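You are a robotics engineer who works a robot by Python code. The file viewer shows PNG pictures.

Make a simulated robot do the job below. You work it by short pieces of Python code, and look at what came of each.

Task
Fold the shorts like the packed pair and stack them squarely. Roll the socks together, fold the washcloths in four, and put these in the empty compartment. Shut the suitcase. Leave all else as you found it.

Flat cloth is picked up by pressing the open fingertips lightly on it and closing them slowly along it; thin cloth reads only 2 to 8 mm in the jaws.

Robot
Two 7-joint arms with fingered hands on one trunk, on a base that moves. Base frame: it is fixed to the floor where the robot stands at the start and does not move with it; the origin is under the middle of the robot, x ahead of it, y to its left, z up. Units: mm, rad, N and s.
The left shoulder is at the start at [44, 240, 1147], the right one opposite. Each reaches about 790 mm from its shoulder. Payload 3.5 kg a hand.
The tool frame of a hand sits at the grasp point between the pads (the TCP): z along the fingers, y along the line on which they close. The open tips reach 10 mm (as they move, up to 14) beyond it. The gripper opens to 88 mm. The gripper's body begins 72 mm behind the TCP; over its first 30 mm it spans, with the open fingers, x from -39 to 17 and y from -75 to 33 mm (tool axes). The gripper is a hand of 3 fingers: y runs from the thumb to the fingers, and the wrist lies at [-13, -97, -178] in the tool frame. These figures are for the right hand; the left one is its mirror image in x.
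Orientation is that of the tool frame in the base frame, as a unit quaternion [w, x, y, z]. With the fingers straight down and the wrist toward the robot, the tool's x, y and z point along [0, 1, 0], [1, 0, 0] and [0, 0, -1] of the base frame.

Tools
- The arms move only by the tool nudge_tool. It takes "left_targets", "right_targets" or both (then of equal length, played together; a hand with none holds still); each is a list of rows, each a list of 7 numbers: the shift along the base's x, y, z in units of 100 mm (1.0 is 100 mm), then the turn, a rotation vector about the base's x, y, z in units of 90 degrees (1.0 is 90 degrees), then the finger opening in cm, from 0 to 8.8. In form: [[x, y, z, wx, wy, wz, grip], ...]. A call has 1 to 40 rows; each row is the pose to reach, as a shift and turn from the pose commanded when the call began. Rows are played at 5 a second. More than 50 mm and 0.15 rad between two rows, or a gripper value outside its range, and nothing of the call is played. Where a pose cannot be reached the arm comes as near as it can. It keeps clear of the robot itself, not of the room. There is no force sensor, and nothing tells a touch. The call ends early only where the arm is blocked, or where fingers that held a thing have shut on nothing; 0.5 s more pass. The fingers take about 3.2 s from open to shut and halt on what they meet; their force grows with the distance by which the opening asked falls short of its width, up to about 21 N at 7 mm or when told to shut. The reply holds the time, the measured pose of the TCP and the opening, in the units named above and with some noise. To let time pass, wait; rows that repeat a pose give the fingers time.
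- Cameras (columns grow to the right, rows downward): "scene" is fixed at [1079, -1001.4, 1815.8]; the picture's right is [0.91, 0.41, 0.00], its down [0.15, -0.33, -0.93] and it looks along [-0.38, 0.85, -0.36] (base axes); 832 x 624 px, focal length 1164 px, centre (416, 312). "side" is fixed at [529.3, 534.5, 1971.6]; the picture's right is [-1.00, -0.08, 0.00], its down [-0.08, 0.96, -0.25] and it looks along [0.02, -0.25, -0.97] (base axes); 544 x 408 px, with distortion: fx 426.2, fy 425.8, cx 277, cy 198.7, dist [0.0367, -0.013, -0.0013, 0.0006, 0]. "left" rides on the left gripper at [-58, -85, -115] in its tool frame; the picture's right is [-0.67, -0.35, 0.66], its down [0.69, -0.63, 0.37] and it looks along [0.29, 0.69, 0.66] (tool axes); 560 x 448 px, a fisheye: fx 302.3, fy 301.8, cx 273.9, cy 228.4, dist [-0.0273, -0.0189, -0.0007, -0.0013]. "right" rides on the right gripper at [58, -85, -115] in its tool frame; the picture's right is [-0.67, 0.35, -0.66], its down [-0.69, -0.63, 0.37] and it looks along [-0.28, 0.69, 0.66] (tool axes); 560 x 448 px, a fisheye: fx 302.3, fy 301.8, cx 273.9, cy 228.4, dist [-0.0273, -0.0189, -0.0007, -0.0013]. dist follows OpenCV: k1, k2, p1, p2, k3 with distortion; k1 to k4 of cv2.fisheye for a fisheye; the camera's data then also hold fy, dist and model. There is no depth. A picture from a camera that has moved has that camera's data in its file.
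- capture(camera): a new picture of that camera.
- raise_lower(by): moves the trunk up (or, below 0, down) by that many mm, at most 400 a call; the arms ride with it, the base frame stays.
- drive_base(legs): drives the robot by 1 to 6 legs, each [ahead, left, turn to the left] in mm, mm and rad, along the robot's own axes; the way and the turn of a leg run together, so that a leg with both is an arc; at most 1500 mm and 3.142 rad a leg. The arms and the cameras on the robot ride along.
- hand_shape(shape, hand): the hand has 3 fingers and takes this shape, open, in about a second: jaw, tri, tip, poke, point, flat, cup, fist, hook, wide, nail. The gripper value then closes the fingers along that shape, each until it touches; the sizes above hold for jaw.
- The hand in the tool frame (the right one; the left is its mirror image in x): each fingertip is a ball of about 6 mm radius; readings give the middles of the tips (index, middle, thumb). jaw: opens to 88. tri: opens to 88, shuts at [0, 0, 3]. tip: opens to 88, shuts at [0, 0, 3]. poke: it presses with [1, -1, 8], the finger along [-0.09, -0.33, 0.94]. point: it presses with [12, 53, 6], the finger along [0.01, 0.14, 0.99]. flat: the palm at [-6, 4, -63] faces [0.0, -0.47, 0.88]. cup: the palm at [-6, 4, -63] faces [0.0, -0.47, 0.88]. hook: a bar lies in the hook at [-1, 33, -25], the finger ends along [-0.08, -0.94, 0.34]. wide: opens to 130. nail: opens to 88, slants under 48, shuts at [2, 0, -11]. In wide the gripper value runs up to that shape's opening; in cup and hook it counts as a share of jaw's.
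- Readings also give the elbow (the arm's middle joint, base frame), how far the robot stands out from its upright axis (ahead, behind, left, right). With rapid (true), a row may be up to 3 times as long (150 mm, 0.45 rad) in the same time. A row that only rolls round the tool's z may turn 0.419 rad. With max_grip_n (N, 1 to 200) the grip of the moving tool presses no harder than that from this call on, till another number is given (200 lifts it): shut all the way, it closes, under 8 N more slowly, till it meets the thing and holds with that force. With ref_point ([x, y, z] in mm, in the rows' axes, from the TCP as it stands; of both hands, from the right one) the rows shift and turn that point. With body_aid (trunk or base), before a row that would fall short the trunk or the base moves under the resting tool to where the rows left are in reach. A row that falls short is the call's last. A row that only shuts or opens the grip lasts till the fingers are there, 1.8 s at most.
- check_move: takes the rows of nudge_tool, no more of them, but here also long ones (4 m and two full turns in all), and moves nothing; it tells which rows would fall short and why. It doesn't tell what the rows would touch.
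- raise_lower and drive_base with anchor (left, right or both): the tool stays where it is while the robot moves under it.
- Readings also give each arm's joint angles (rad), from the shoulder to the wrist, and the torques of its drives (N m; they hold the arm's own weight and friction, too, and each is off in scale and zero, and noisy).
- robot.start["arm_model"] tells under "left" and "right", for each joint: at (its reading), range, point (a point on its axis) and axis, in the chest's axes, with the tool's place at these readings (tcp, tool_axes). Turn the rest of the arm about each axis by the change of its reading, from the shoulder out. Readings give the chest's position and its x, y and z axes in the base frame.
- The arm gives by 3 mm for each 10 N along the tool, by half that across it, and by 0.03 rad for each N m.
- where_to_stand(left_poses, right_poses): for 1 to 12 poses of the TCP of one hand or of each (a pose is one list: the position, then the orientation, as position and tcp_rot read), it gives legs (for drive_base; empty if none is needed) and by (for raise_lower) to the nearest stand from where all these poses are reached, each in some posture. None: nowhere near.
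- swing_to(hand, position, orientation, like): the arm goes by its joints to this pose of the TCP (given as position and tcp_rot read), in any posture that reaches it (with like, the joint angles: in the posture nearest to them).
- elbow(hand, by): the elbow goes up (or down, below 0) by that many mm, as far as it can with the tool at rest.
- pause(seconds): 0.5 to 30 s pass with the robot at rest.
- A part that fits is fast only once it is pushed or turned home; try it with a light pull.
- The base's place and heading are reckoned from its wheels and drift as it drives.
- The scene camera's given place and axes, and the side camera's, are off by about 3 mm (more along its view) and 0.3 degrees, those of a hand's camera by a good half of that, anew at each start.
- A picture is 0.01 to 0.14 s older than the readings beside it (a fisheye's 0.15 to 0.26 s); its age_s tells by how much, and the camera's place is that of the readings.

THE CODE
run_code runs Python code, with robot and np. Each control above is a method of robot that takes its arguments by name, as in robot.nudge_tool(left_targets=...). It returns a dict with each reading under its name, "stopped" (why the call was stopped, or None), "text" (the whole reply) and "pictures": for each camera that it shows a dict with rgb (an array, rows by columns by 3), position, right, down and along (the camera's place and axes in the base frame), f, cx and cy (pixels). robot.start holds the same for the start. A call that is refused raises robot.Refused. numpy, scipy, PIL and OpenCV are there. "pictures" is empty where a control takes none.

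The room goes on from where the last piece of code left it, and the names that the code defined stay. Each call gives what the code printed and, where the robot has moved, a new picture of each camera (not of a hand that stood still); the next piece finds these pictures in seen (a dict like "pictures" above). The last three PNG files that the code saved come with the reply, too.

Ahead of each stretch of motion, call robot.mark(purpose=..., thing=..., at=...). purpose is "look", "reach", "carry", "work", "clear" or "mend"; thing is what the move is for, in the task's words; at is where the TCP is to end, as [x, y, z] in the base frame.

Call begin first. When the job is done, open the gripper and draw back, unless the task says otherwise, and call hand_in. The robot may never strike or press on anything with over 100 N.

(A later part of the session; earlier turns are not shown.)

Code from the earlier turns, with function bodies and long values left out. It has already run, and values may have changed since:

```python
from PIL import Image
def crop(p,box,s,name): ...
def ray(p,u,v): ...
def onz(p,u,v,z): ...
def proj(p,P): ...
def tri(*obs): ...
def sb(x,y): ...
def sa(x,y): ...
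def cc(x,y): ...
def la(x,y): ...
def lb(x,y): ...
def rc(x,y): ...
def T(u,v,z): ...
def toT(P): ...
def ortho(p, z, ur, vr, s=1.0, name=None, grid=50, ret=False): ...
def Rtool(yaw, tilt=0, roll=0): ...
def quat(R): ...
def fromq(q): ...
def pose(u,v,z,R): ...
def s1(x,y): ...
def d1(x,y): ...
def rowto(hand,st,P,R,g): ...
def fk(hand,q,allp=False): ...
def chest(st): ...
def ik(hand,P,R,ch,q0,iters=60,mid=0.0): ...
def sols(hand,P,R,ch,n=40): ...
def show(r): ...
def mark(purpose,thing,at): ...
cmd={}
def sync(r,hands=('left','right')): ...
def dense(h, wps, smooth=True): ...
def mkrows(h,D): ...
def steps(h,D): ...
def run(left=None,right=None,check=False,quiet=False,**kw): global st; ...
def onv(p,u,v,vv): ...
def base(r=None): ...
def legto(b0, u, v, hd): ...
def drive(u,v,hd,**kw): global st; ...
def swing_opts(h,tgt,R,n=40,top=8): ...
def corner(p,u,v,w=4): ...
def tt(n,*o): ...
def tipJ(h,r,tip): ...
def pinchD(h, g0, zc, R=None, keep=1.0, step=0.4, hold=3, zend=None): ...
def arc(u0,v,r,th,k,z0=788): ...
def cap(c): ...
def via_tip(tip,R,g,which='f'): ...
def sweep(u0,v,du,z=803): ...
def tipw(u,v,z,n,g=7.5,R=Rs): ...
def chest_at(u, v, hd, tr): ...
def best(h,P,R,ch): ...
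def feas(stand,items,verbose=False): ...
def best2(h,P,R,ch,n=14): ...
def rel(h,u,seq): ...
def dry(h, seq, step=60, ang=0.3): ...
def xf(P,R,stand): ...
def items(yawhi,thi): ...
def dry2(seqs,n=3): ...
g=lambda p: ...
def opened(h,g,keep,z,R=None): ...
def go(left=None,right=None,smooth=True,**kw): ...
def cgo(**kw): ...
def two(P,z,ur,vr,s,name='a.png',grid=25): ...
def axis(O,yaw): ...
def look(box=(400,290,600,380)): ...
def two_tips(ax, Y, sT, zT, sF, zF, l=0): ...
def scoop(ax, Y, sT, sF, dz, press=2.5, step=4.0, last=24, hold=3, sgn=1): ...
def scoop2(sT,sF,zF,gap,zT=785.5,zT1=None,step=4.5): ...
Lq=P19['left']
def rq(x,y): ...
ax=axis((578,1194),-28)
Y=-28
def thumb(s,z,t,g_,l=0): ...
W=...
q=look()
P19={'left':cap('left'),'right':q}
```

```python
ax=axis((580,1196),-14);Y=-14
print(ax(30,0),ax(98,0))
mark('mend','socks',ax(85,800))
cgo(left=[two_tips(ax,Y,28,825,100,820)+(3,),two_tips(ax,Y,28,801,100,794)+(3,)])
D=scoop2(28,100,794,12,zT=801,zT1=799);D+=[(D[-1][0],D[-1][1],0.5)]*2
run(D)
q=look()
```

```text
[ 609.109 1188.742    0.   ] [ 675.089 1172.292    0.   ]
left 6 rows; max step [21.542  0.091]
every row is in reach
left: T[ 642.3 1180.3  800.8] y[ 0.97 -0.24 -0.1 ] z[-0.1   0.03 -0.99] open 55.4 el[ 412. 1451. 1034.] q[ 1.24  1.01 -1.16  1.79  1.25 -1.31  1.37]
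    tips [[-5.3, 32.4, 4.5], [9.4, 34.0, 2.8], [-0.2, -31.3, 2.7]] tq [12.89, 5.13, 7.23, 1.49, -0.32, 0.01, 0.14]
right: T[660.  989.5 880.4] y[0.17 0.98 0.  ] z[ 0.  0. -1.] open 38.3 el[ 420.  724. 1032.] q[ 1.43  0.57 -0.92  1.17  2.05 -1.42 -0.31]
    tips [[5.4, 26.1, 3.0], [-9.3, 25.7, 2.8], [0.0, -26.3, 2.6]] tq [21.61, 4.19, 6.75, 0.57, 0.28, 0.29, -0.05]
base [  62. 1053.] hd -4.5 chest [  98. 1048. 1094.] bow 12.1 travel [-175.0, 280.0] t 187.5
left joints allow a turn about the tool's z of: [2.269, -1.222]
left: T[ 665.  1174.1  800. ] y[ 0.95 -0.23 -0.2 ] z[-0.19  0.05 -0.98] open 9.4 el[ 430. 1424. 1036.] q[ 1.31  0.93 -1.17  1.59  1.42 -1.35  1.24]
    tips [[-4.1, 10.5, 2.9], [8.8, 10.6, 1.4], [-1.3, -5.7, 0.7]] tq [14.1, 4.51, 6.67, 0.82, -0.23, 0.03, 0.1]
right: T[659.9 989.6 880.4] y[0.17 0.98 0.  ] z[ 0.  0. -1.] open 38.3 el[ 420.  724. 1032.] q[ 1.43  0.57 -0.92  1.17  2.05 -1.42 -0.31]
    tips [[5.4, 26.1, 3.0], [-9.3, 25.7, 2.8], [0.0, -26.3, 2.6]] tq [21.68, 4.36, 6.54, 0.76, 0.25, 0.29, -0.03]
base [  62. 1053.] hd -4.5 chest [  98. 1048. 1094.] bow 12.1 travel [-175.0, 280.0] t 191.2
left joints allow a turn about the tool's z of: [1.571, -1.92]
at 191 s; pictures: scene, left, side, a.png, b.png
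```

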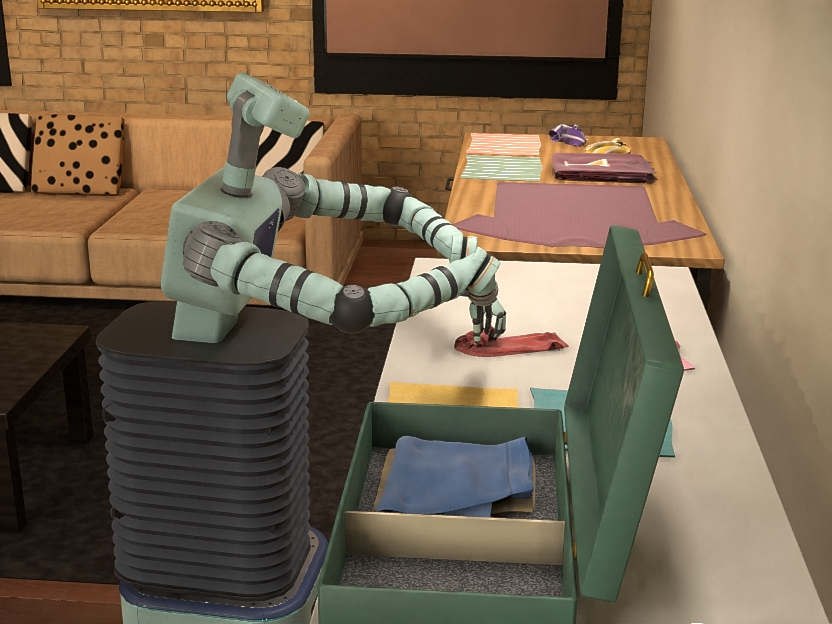

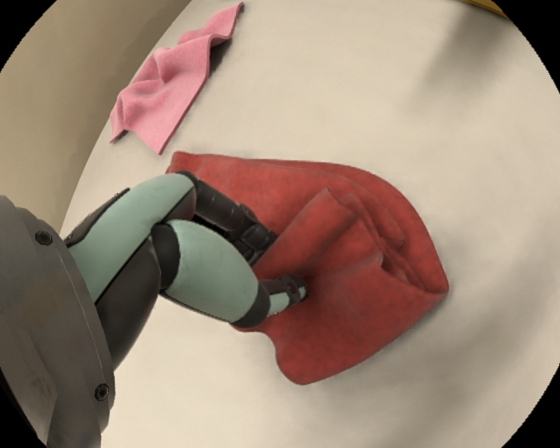

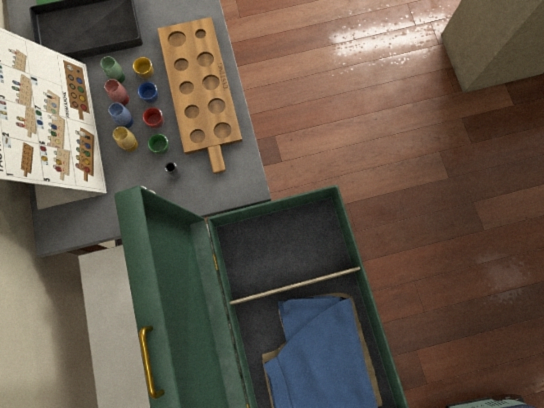

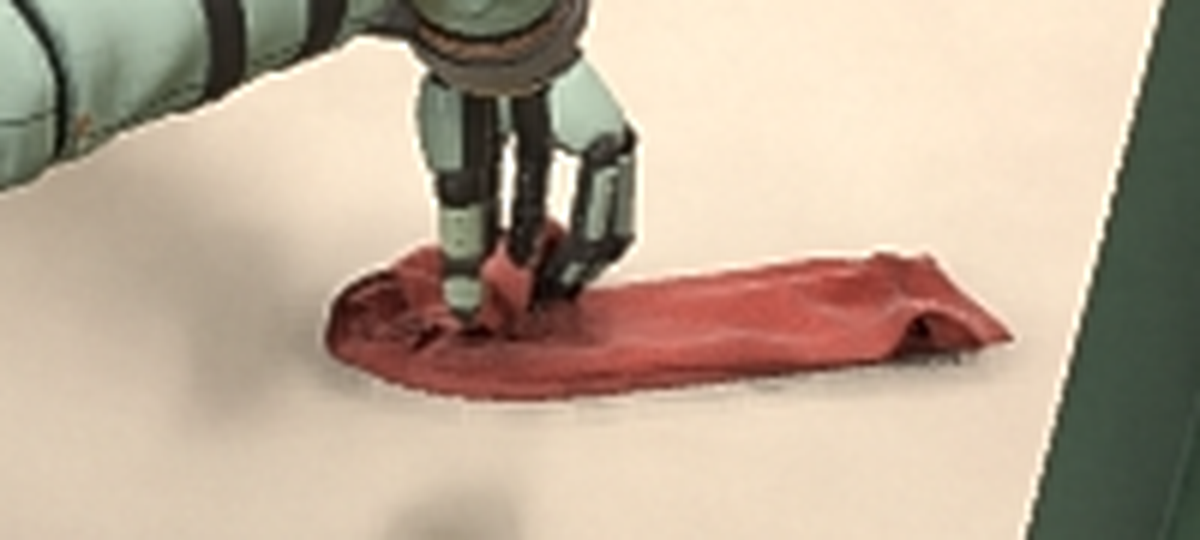

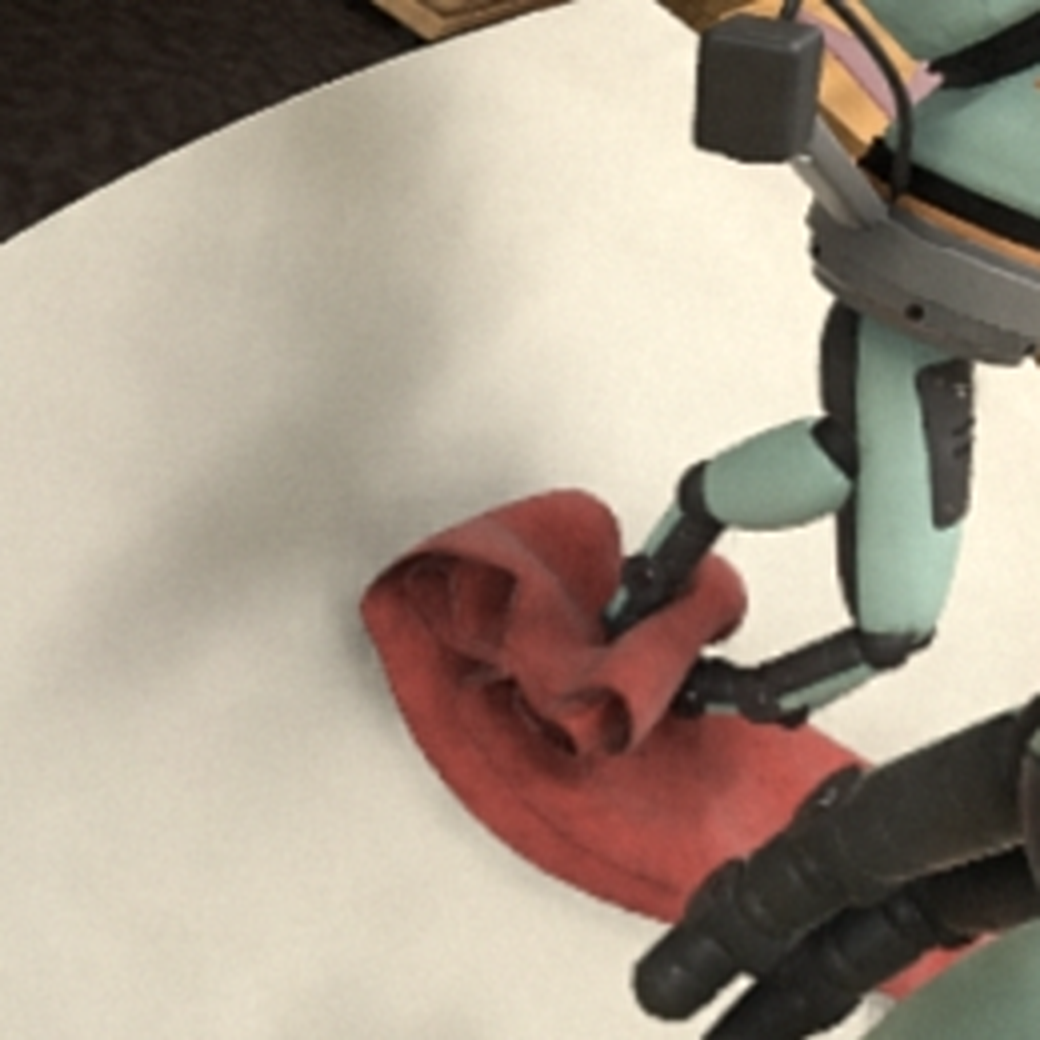

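```python
cgo(left=[(ax(78,822),Rtool(Y,-16),0.5,3),(ax(35,838),Rtool(Y,-24),0.5,4)])
q=look()
```

```text
left 7 rows; max step [15.356  0.035]
every row is in reach
left: T[ 613.6 1187.1  838.4] y[ 0.89 -0.22 -0.41] z[-0.4   0.1  -0.91] open 4.3 el[ 429. 1435. 1071.] q[ 1.4   1.01 -1.19  1.69  1.78 -1.59  1.3 ]
    tips [[-5.4, 10.2, 3.5], [7.8, 8.1, 3.4], [-1.2, -10.0, 3.2]] tq [14.71, 4.83, 7.53, 0.63, -0.09, 0.04, 0.08]
right: T[660.  989.6 880.4] y[0.17 0.98 0.  ] z[-0.  0. -1.] open 38.3 el[ 420.  724. 1032.] q[ 1.43  0.57 -0.92  1.17  2.05 -1.42 -0.31]
    tips [[5.4, 26.1, 3.0], [-9.3, 25.7, 2.8], [0.0, -26.3, 2.6]] tq [21.64, 5.05, 6.72, 0.76, 0.26, 0.33, -0.02]
base [  62. 1053.] hd -4.5 chest [  98. 1048. 1094.] bow 12.2 travel [-175.0, 280.0] t 193.5
left joints allow a turn about the tool's z of: [1.745, -1.745]
at 193 s; pictures: scene, left, side, a.png, b.png
```

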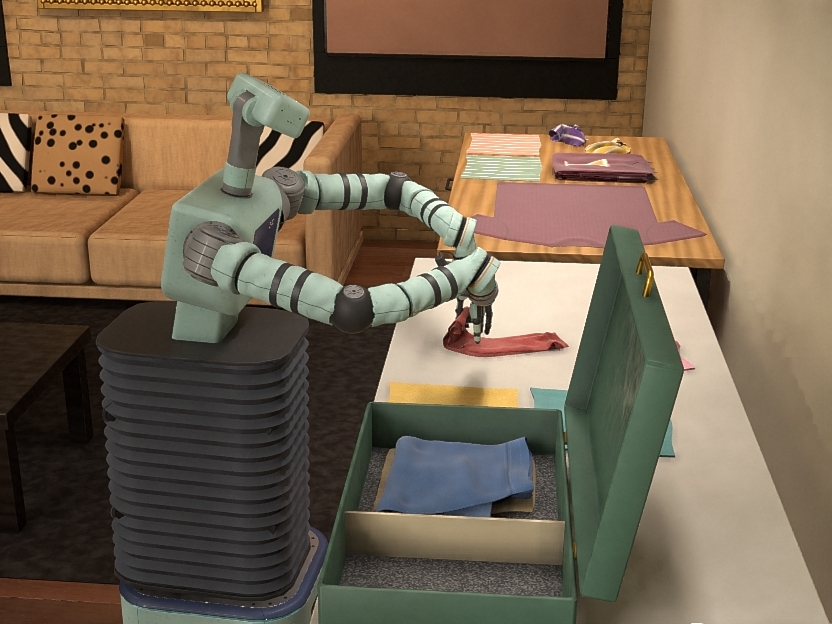

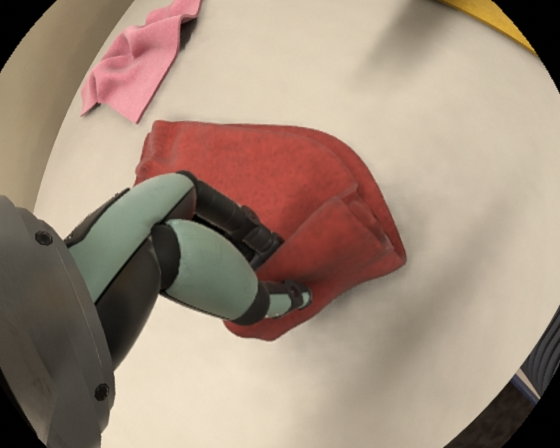

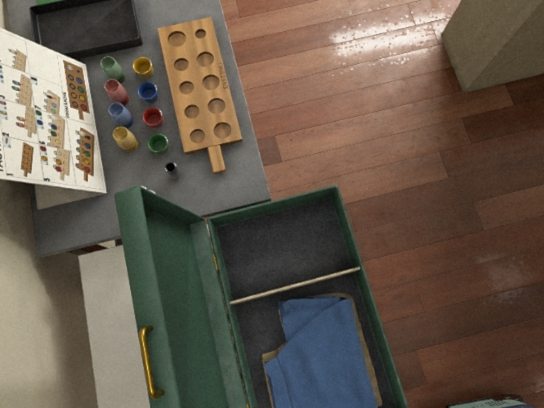

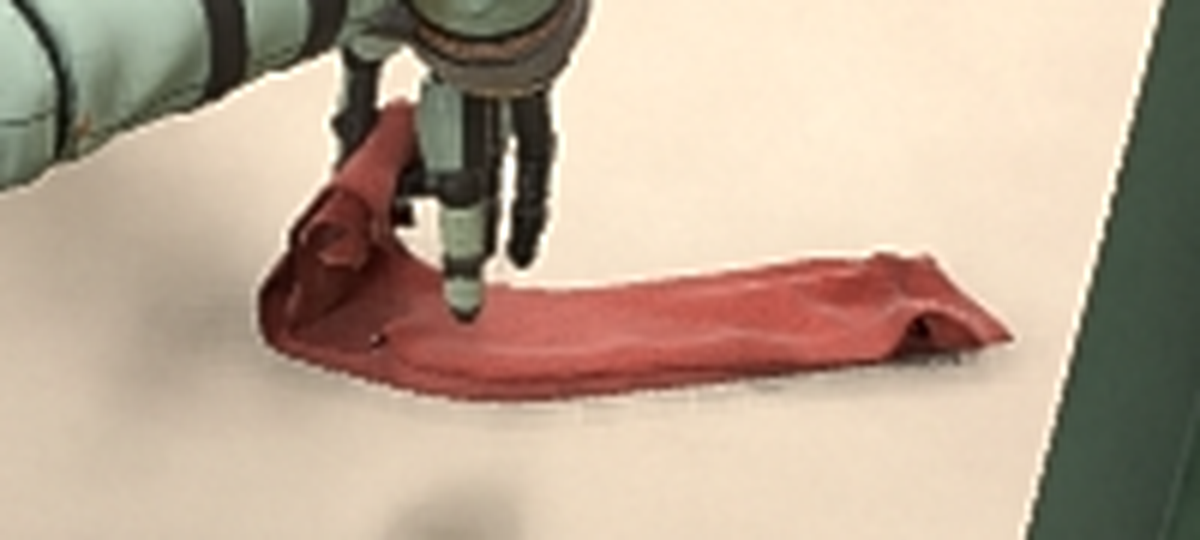

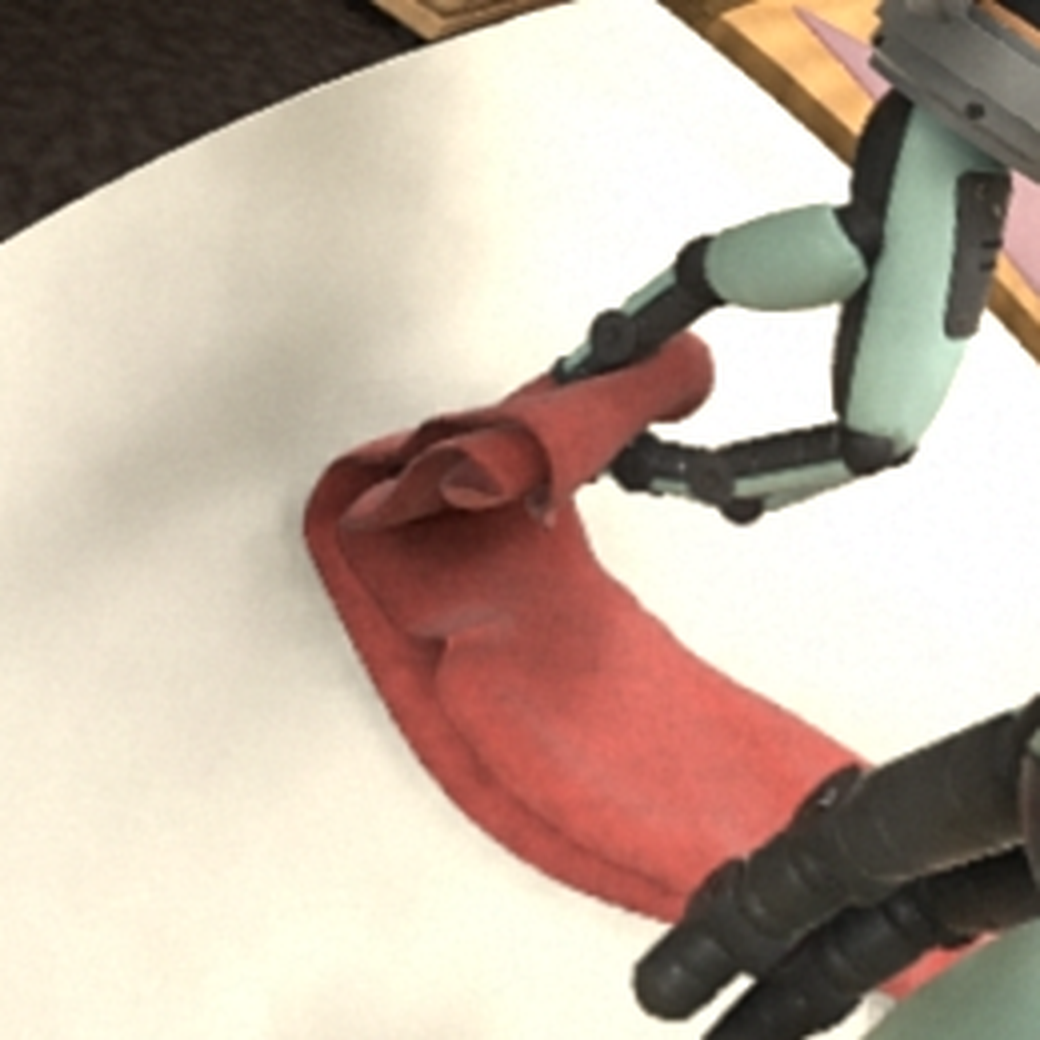

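```python
ax=axis((568,1203),-20);Y=-20
mark('work','socks',ax(30,810))
cgo(left=[(ax(12,826),Rtool(Y,-38),0.5,3),(ax(-4,808),Rtool(Y,-54),0.5,3),two_tips(ax,Y,0,816,20,797)+(3,),two_tips(ax,Y,8,806,62,797)+(5,),two_tips(ax,Y,8,845,76,838)+(3,),two_tips(ax,Y,-25,852,55,852)+(3,)])
q=look()
P19={'left':cap('left'),'right':q}
two(P19,792,(480,880),(1060,1300),2.5,'c.png')
```

```text
left 20 rows; max step [18.227  0.119]
every row is in reach
left: T[ 581.3 1197.5  855.4] y[ 0.94 -0.34  0.  ] z[-0. -0. -1.] open 67.7 el[ 372. 1502. 1064.] q[ 1.18  1.25 -1.06  2.16  1.22 -1.31  1.42]
    tips [[-4.7, 39.0, 3.6], [9.1, 39.8, 2.6], [0.5, -40.9, 3.4]] tq [11.01, 5.31, 6.93, 0.48, -0.23, 0.08, 0.03]
right: T[660.1 989.7 880.3] y[0.17 0.98 0.  ] z[-0.  0. -1.] open 38.3 el[ 420.  724. 1032.] q[ 1.43  0.57 -0.92  1.16  2.05 -1.42 -0.32]
    tips [[5.4, 26.1, 3.0], [-9.3, 25.7, 2.8], [0.0, -26.3, 2.6]] tq [22.24, 4.25, 6.44, 0.65, 0.25, 0.3, -0.02]
base [  62. 1053.] hd -4.5 chest [  98. 1048. 1094.] bow 12.1 travel [-175.0, 280.0] t 198.0
left joints allow a turn about the tool's z of: [2.443, -1.047]
at 198 s; pictures: scene, left, side, a.png, b.png, c.png
```

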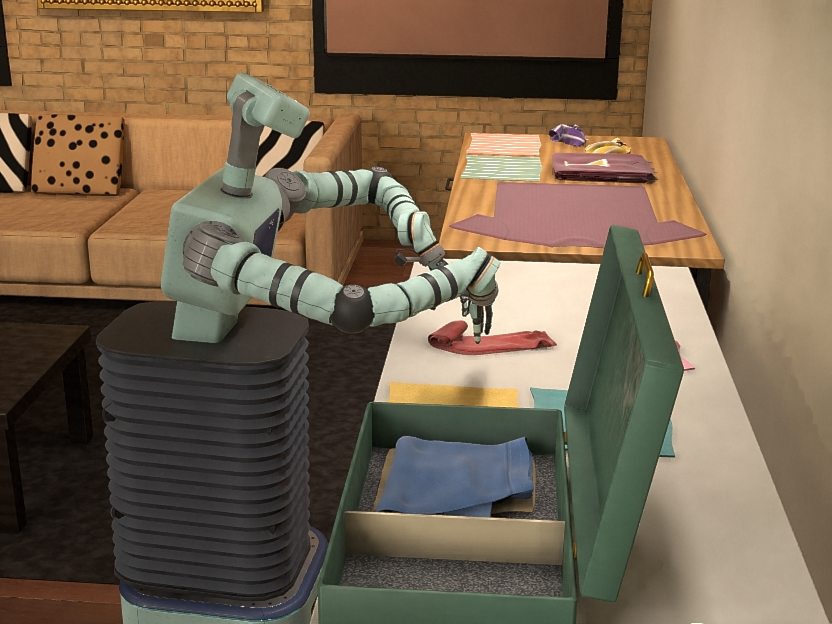

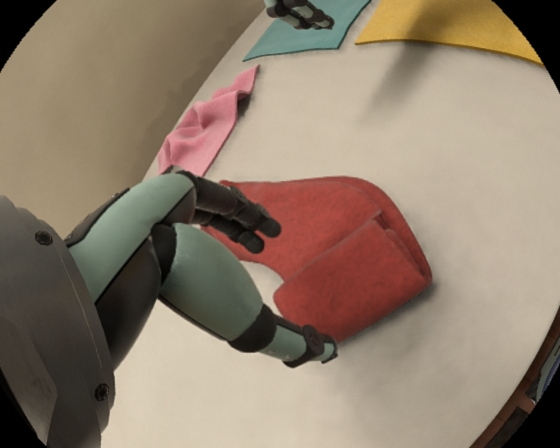

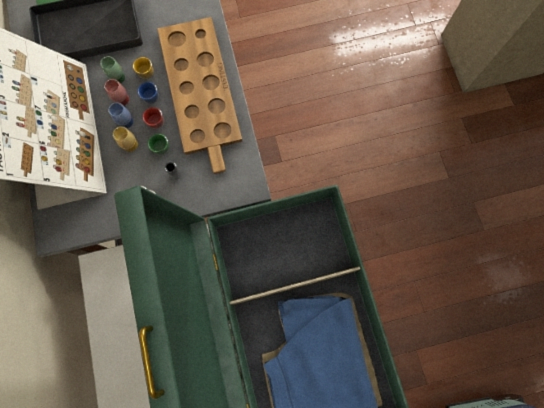

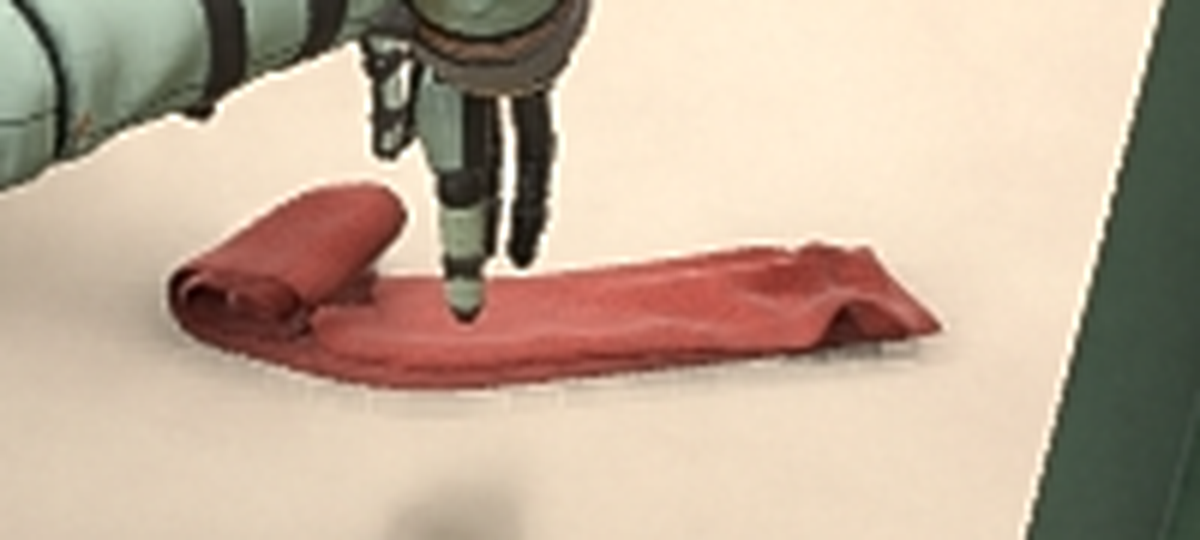

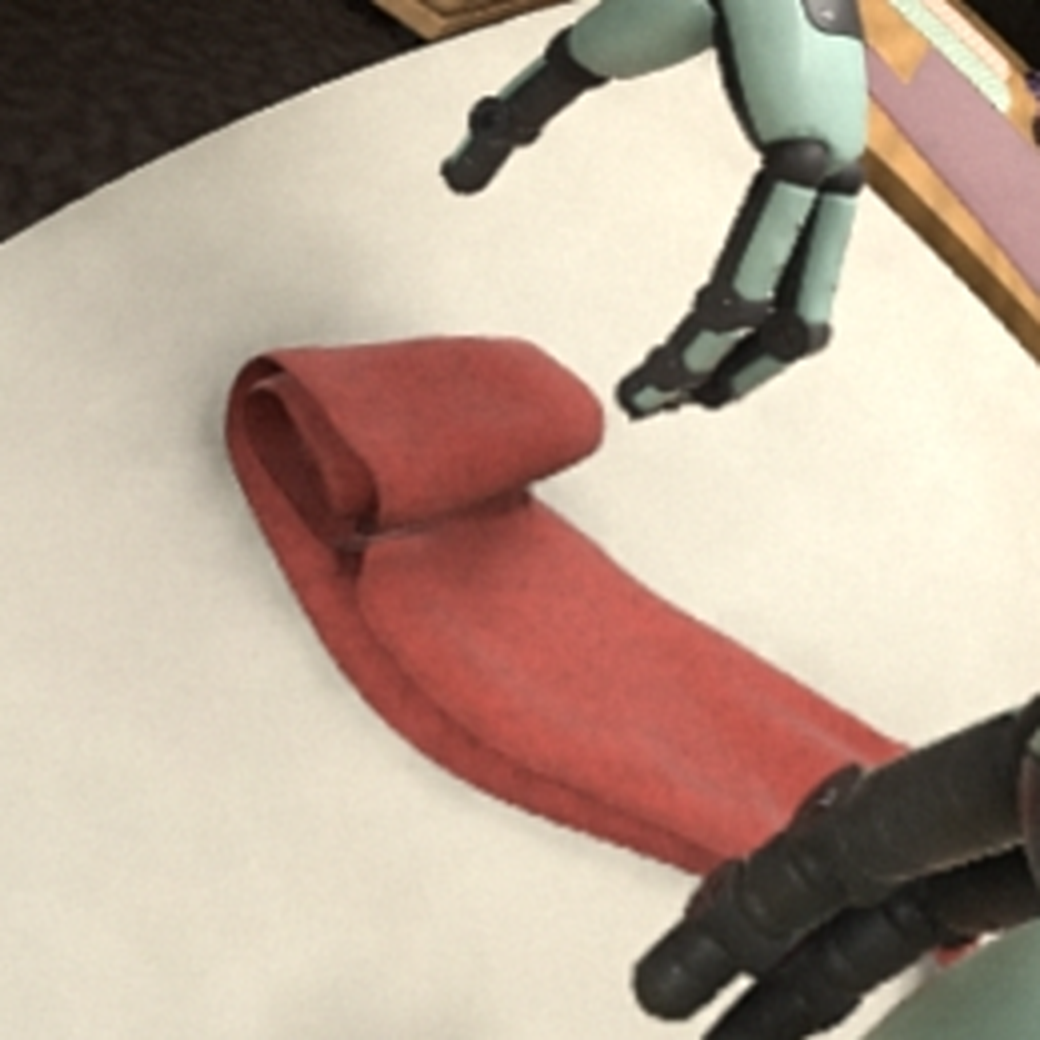

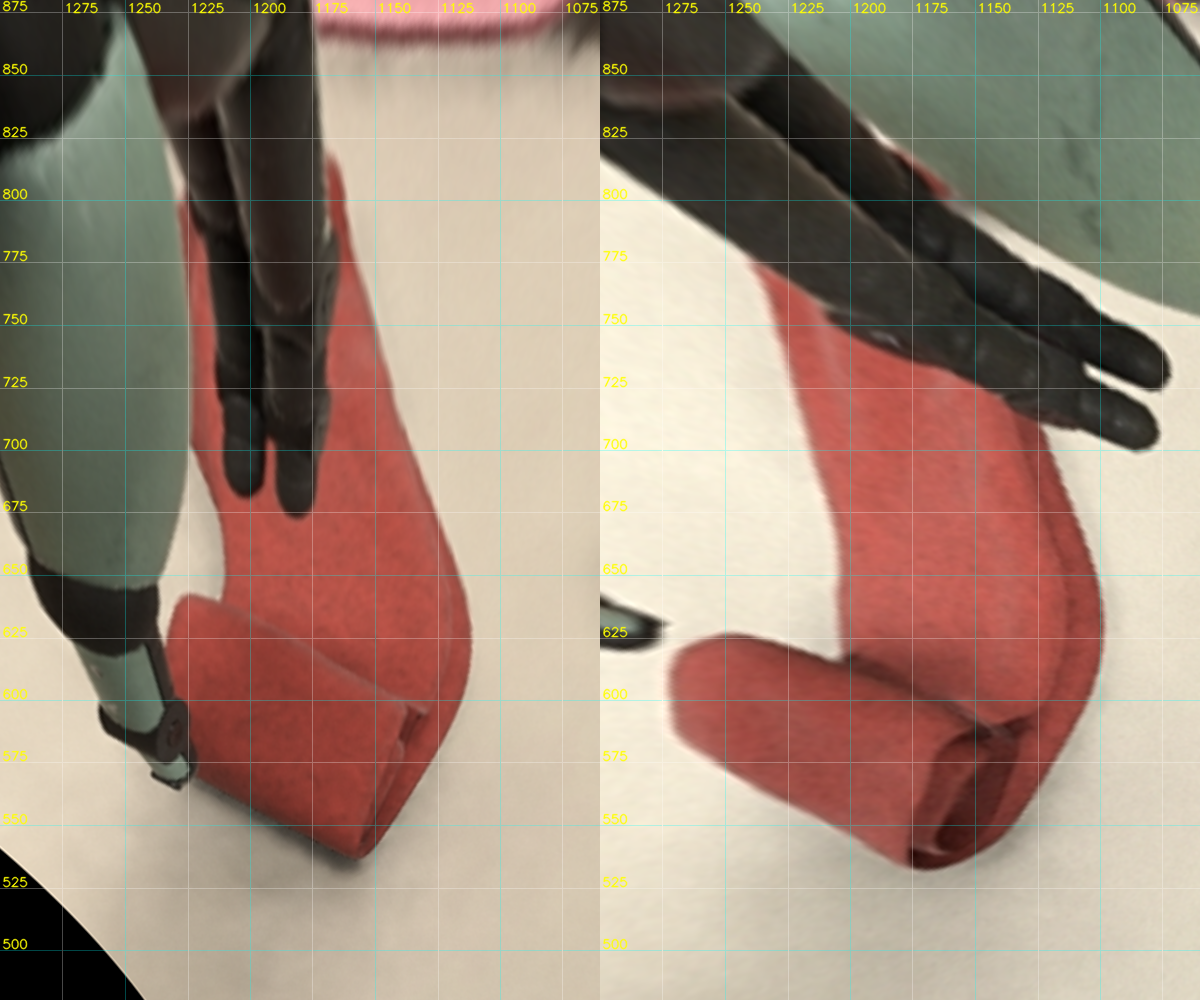

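```python
pr=look()
print(cmd)
```

```text
{'left': [array([ 582.095, 1197.87 ,  855.   ]), Rotation.from_matrix(array([[ 0.005,  1.   ,  0.   ],
                            [ 1.   , -0.005, -0.   ],
                            [-0.   ,  0.   , -1.   ]])), 6.7700000000000005], 'right': [array([660., 990., 880.]), Rotation.from_matrix(array([[-0.986, -0.168,  0.   ],
                            [-0.168,  0.986, -0.   ],
                            [ 0.   , -0.   , -1.   ]])), 4.0]}
at 198 s; pictures: a.png, b.png
```

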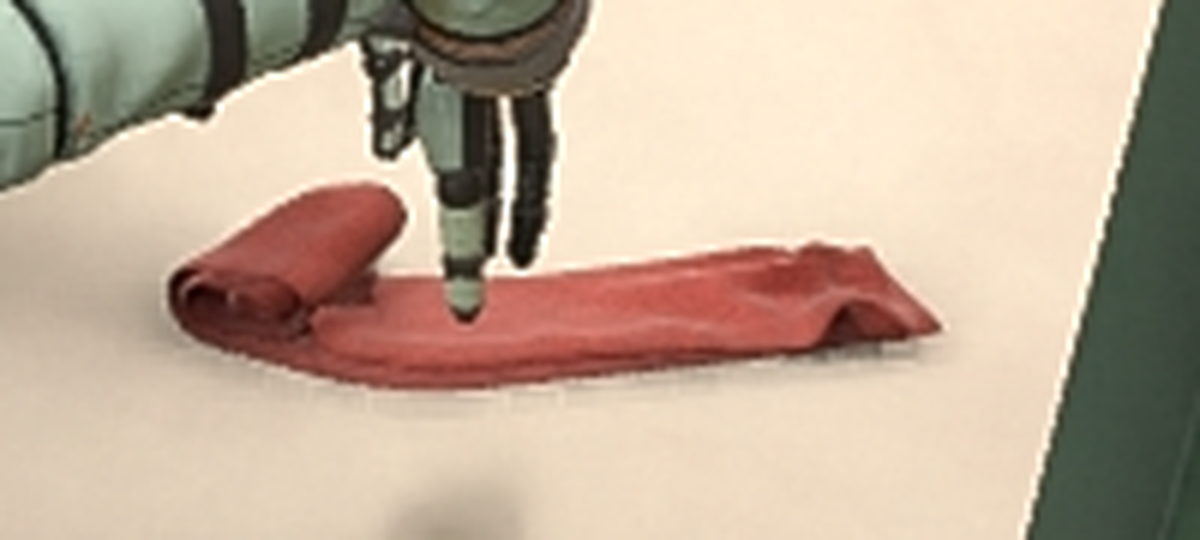

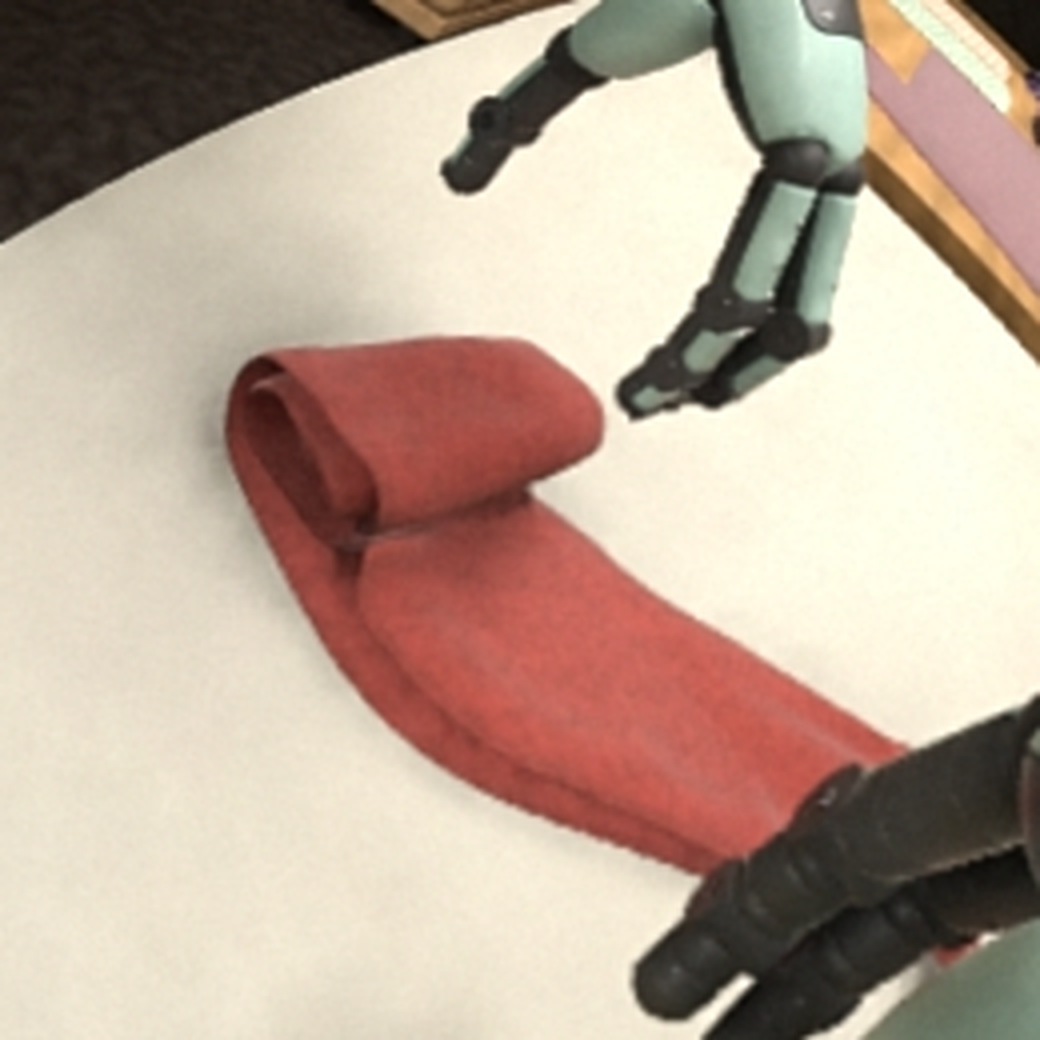

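```python
import linecache
ks=[k for k in linecache.cache.keys() if not k.startswith('/usr') and 'site-packages' not in k]
print(len(ks),ks[-12:])
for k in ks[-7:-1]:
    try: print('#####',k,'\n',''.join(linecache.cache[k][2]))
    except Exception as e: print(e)
PP={c:cap(c) for c in ['left','right','scene','side']}
two(PP,790,(480,880),(1060,1320),2.2,'a.png')
Image.fromarray(PP['scene']['rgb']).save('b.png');Image.fromarray(PP['side']['rgb']).resize((1088,816),Image.LANCZOS).save('c.png')
```

```text
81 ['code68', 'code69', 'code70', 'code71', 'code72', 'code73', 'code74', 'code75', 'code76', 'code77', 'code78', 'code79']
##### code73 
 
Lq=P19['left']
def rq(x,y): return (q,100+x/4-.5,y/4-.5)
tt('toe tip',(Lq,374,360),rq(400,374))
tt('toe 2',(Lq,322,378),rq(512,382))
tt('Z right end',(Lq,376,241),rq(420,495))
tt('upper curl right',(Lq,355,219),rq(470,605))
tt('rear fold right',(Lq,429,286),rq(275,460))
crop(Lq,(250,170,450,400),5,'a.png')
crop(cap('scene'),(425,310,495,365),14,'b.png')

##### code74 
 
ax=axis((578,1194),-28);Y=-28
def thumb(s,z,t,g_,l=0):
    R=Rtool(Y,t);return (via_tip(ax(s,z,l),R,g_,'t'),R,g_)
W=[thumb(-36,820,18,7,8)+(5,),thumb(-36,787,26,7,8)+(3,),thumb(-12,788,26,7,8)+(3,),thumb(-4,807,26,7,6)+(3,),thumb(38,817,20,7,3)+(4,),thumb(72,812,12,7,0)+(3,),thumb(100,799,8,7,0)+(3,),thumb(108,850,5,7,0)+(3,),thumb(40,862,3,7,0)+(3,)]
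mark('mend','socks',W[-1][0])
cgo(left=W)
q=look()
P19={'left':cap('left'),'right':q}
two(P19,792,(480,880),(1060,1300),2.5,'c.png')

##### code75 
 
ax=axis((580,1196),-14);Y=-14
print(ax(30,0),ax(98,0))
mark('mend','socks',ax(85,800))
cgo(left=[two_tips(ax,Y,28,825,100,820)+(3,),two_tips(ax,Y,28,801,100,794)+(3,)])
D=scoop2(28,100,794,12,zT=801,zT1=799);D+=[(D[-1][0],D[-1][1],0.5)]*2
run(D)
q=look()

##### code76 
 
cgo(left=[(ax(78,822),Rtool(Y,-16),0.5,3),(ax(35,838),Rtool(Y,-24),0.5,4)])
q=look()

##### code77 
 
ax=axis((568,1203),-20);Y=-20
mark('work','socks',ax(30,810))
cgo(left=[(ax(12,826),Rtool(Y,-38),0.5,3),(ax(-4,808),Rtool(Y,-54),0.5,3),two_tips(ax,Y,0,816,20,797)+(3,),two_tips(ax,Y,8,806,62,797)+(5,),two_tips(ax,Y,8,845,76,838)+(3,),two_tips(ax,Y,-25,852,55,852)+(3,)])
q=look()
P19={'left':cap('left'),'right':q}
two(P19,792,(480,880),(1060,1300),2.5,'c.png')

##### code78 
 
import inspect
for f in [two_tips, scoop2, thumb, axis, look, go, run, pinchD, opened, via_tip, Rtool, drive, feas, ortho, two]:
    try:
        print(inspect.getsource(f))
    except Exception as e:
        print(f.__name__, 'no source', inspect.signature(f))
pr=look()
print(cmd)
at 198 s; pictures: a.png, b.png, c.png
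```

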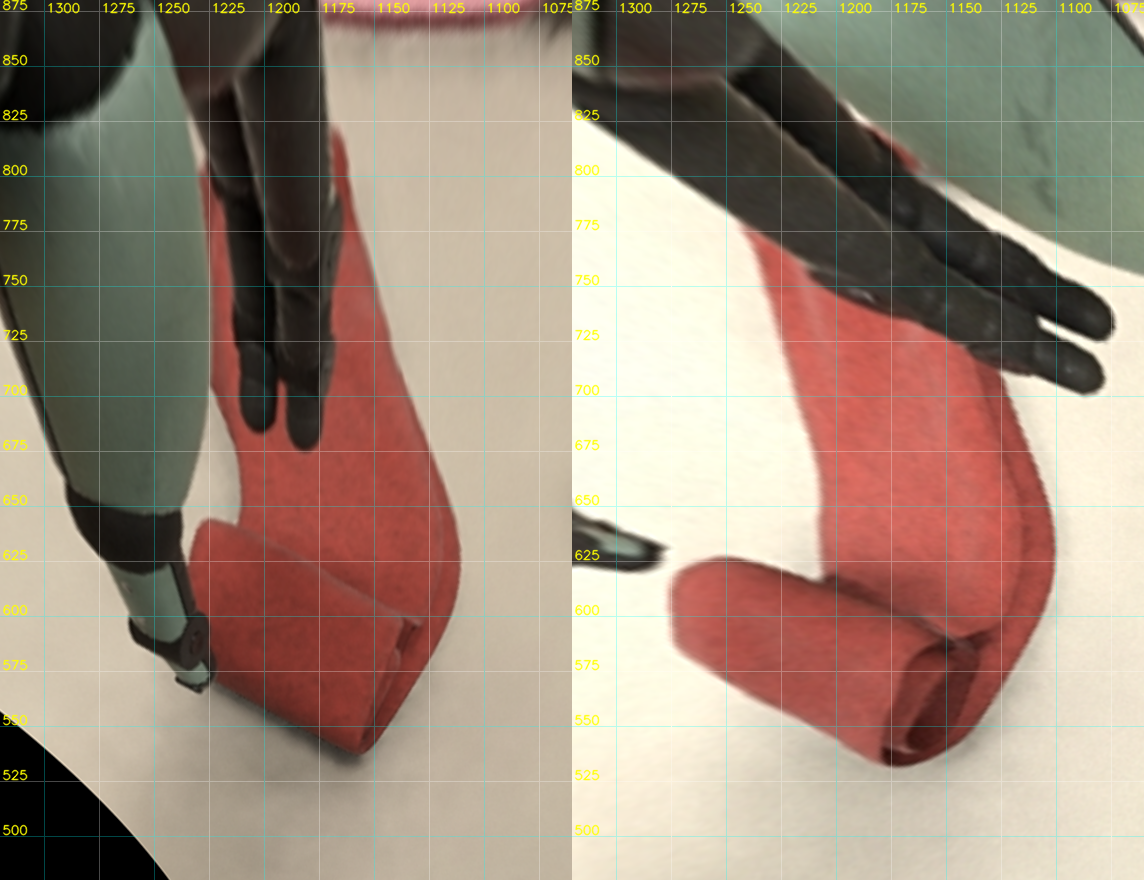

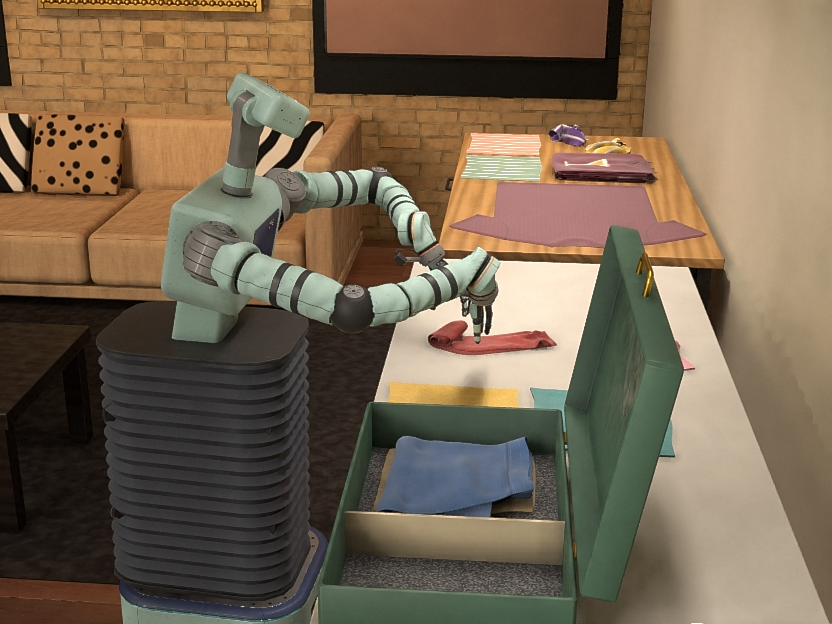

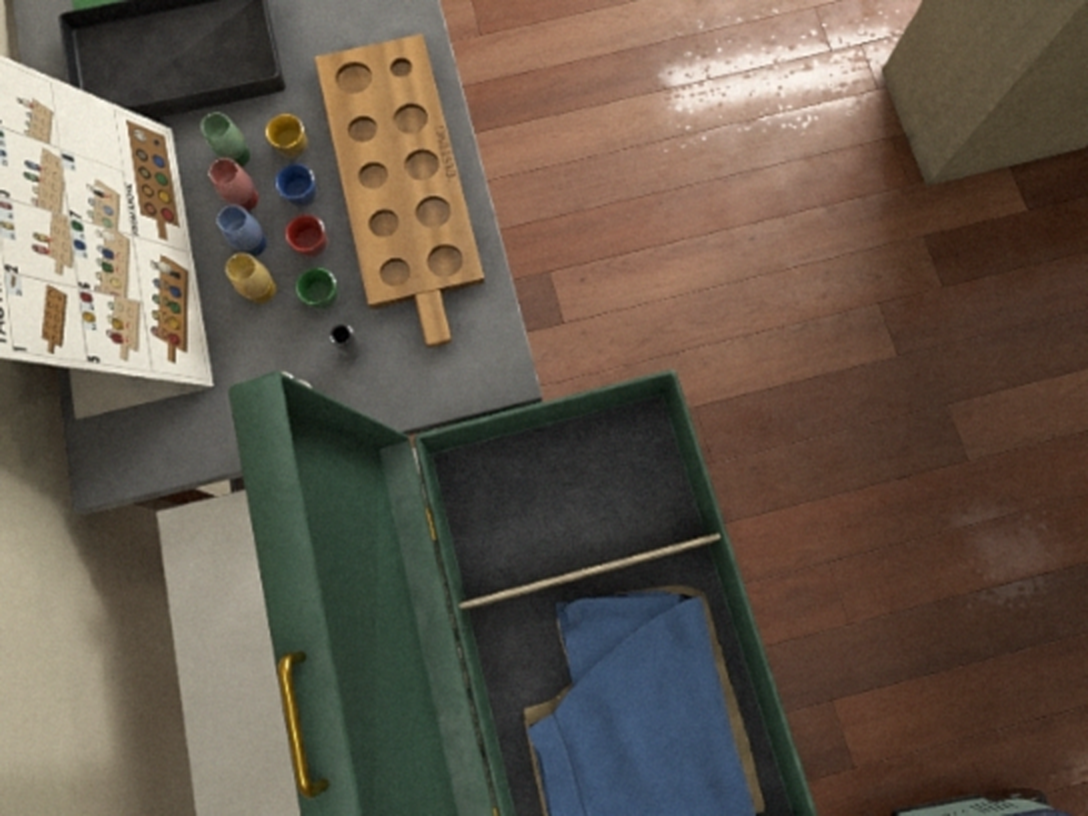

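```python
ax=axis((555,1195),-25);Y=-25
mark('work','socks',ax(55,795))
cgo(left=[two_tips(ax,Y,-17,812,72,820)+(3,),two_tips(ax,Y,-17,785.5,70,793)+(3,)],quiet=True) if False else None
ok=cgo(left=[two_tips(ax,Y,-17,815,72,822)+(3,),two_tips(ax,Y,-17,785.5,70,793)+(3,)])
D=scoop2(-17,70,793,17,zT1=790,step=5.5);D+=[(D[-1][0],D[-1][1],1.1)]
run(D)
q=look()
```

```text
left 6 rows; max step [15.496  0.039]
every row is in reach
left: T[ 578.4 1184.3  792.3] y[ 0.9  -0.42  0.09] z[ 0.08 -0.04 -1.  ] open 75.1 el[ 362. 1500. 1015.] q[ 0.99  1.16 -1.08  2.12  0.89 -1.14  1.36]
    tips [[-4.5, 43.7, 3.3], [10.4, 44.5, 3.0], [0.2, -44.1, 1.8]] tq [9.93, 5.4, 6.53, 2.62, -0.3, 0.03, 0.06]
right: T[660.  989.8 880.4] y[0.17 0.98 0.  ] z[ 0.  0. -1.] open 38.3 el[ 420.  724. 1032.] q[ 1.43  0.57 -0.92  1.16  2.05 -1.42 -0.32]
    tips [[5.4, 26.1, 3.0], [-9.3, 25.7, 2.8], [0.0, -26.3, 2.6]] tq [21.74, 4.31, 6.62, 0.52, 0.28, 0.29, -0.04]
base [  62. 1053.] hd -4.5 chest [  98. 1048. 1094.] bow 12.1 travel [-175.0, 280.0] t 199.7
left joints allow a turn about the tool's z of: [0.524, -1.222]
left: T[ 604.6 1171.3  794.7] y[ 0.9  -0.42  0.1 ] z[ 0.09 -0.05 -0.99] open 13.7 el[ 377. 1485. 1014.] q[ 1.05  1.1  -1.1   2.02  0.9  -1.1   1.32]
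    tips [[-4.8, 10.4, 1.9], [8.8, 11.9, 2.6], [-1.5, -6.3, -0.4]] tq [11.18, 5.13, 6.6, 2.07, -0.31, 0.06, 0.12]
right: T[660.1 989.7 880.4] y[0.17 0.98 0.  ] z[-0.  0. -1.] open 38.3 el[ 419.  724. 1033.] q[ 1.43  0.57 -0.92  1.16  2.05 -1.42 -0.32]
    tips [[5.4, 26.1, 3.0], [-9.3, 25.7, 2.8], [0.0, -26.3, 2.6]] tq [21.79, 4.55, 6.6, 0.82, 0.26, 0.3, -0.02]
base [  62. 1053.] hd -4.5 chest [  98. 1048. 1095.] bow 12.0 travel [-175.0, 280.0] t 202.8
left joints allow a turn about the tool's z of: [0.524, -1.222]
at 204 s; pictures: scene, left, side, a.png, b.png
```

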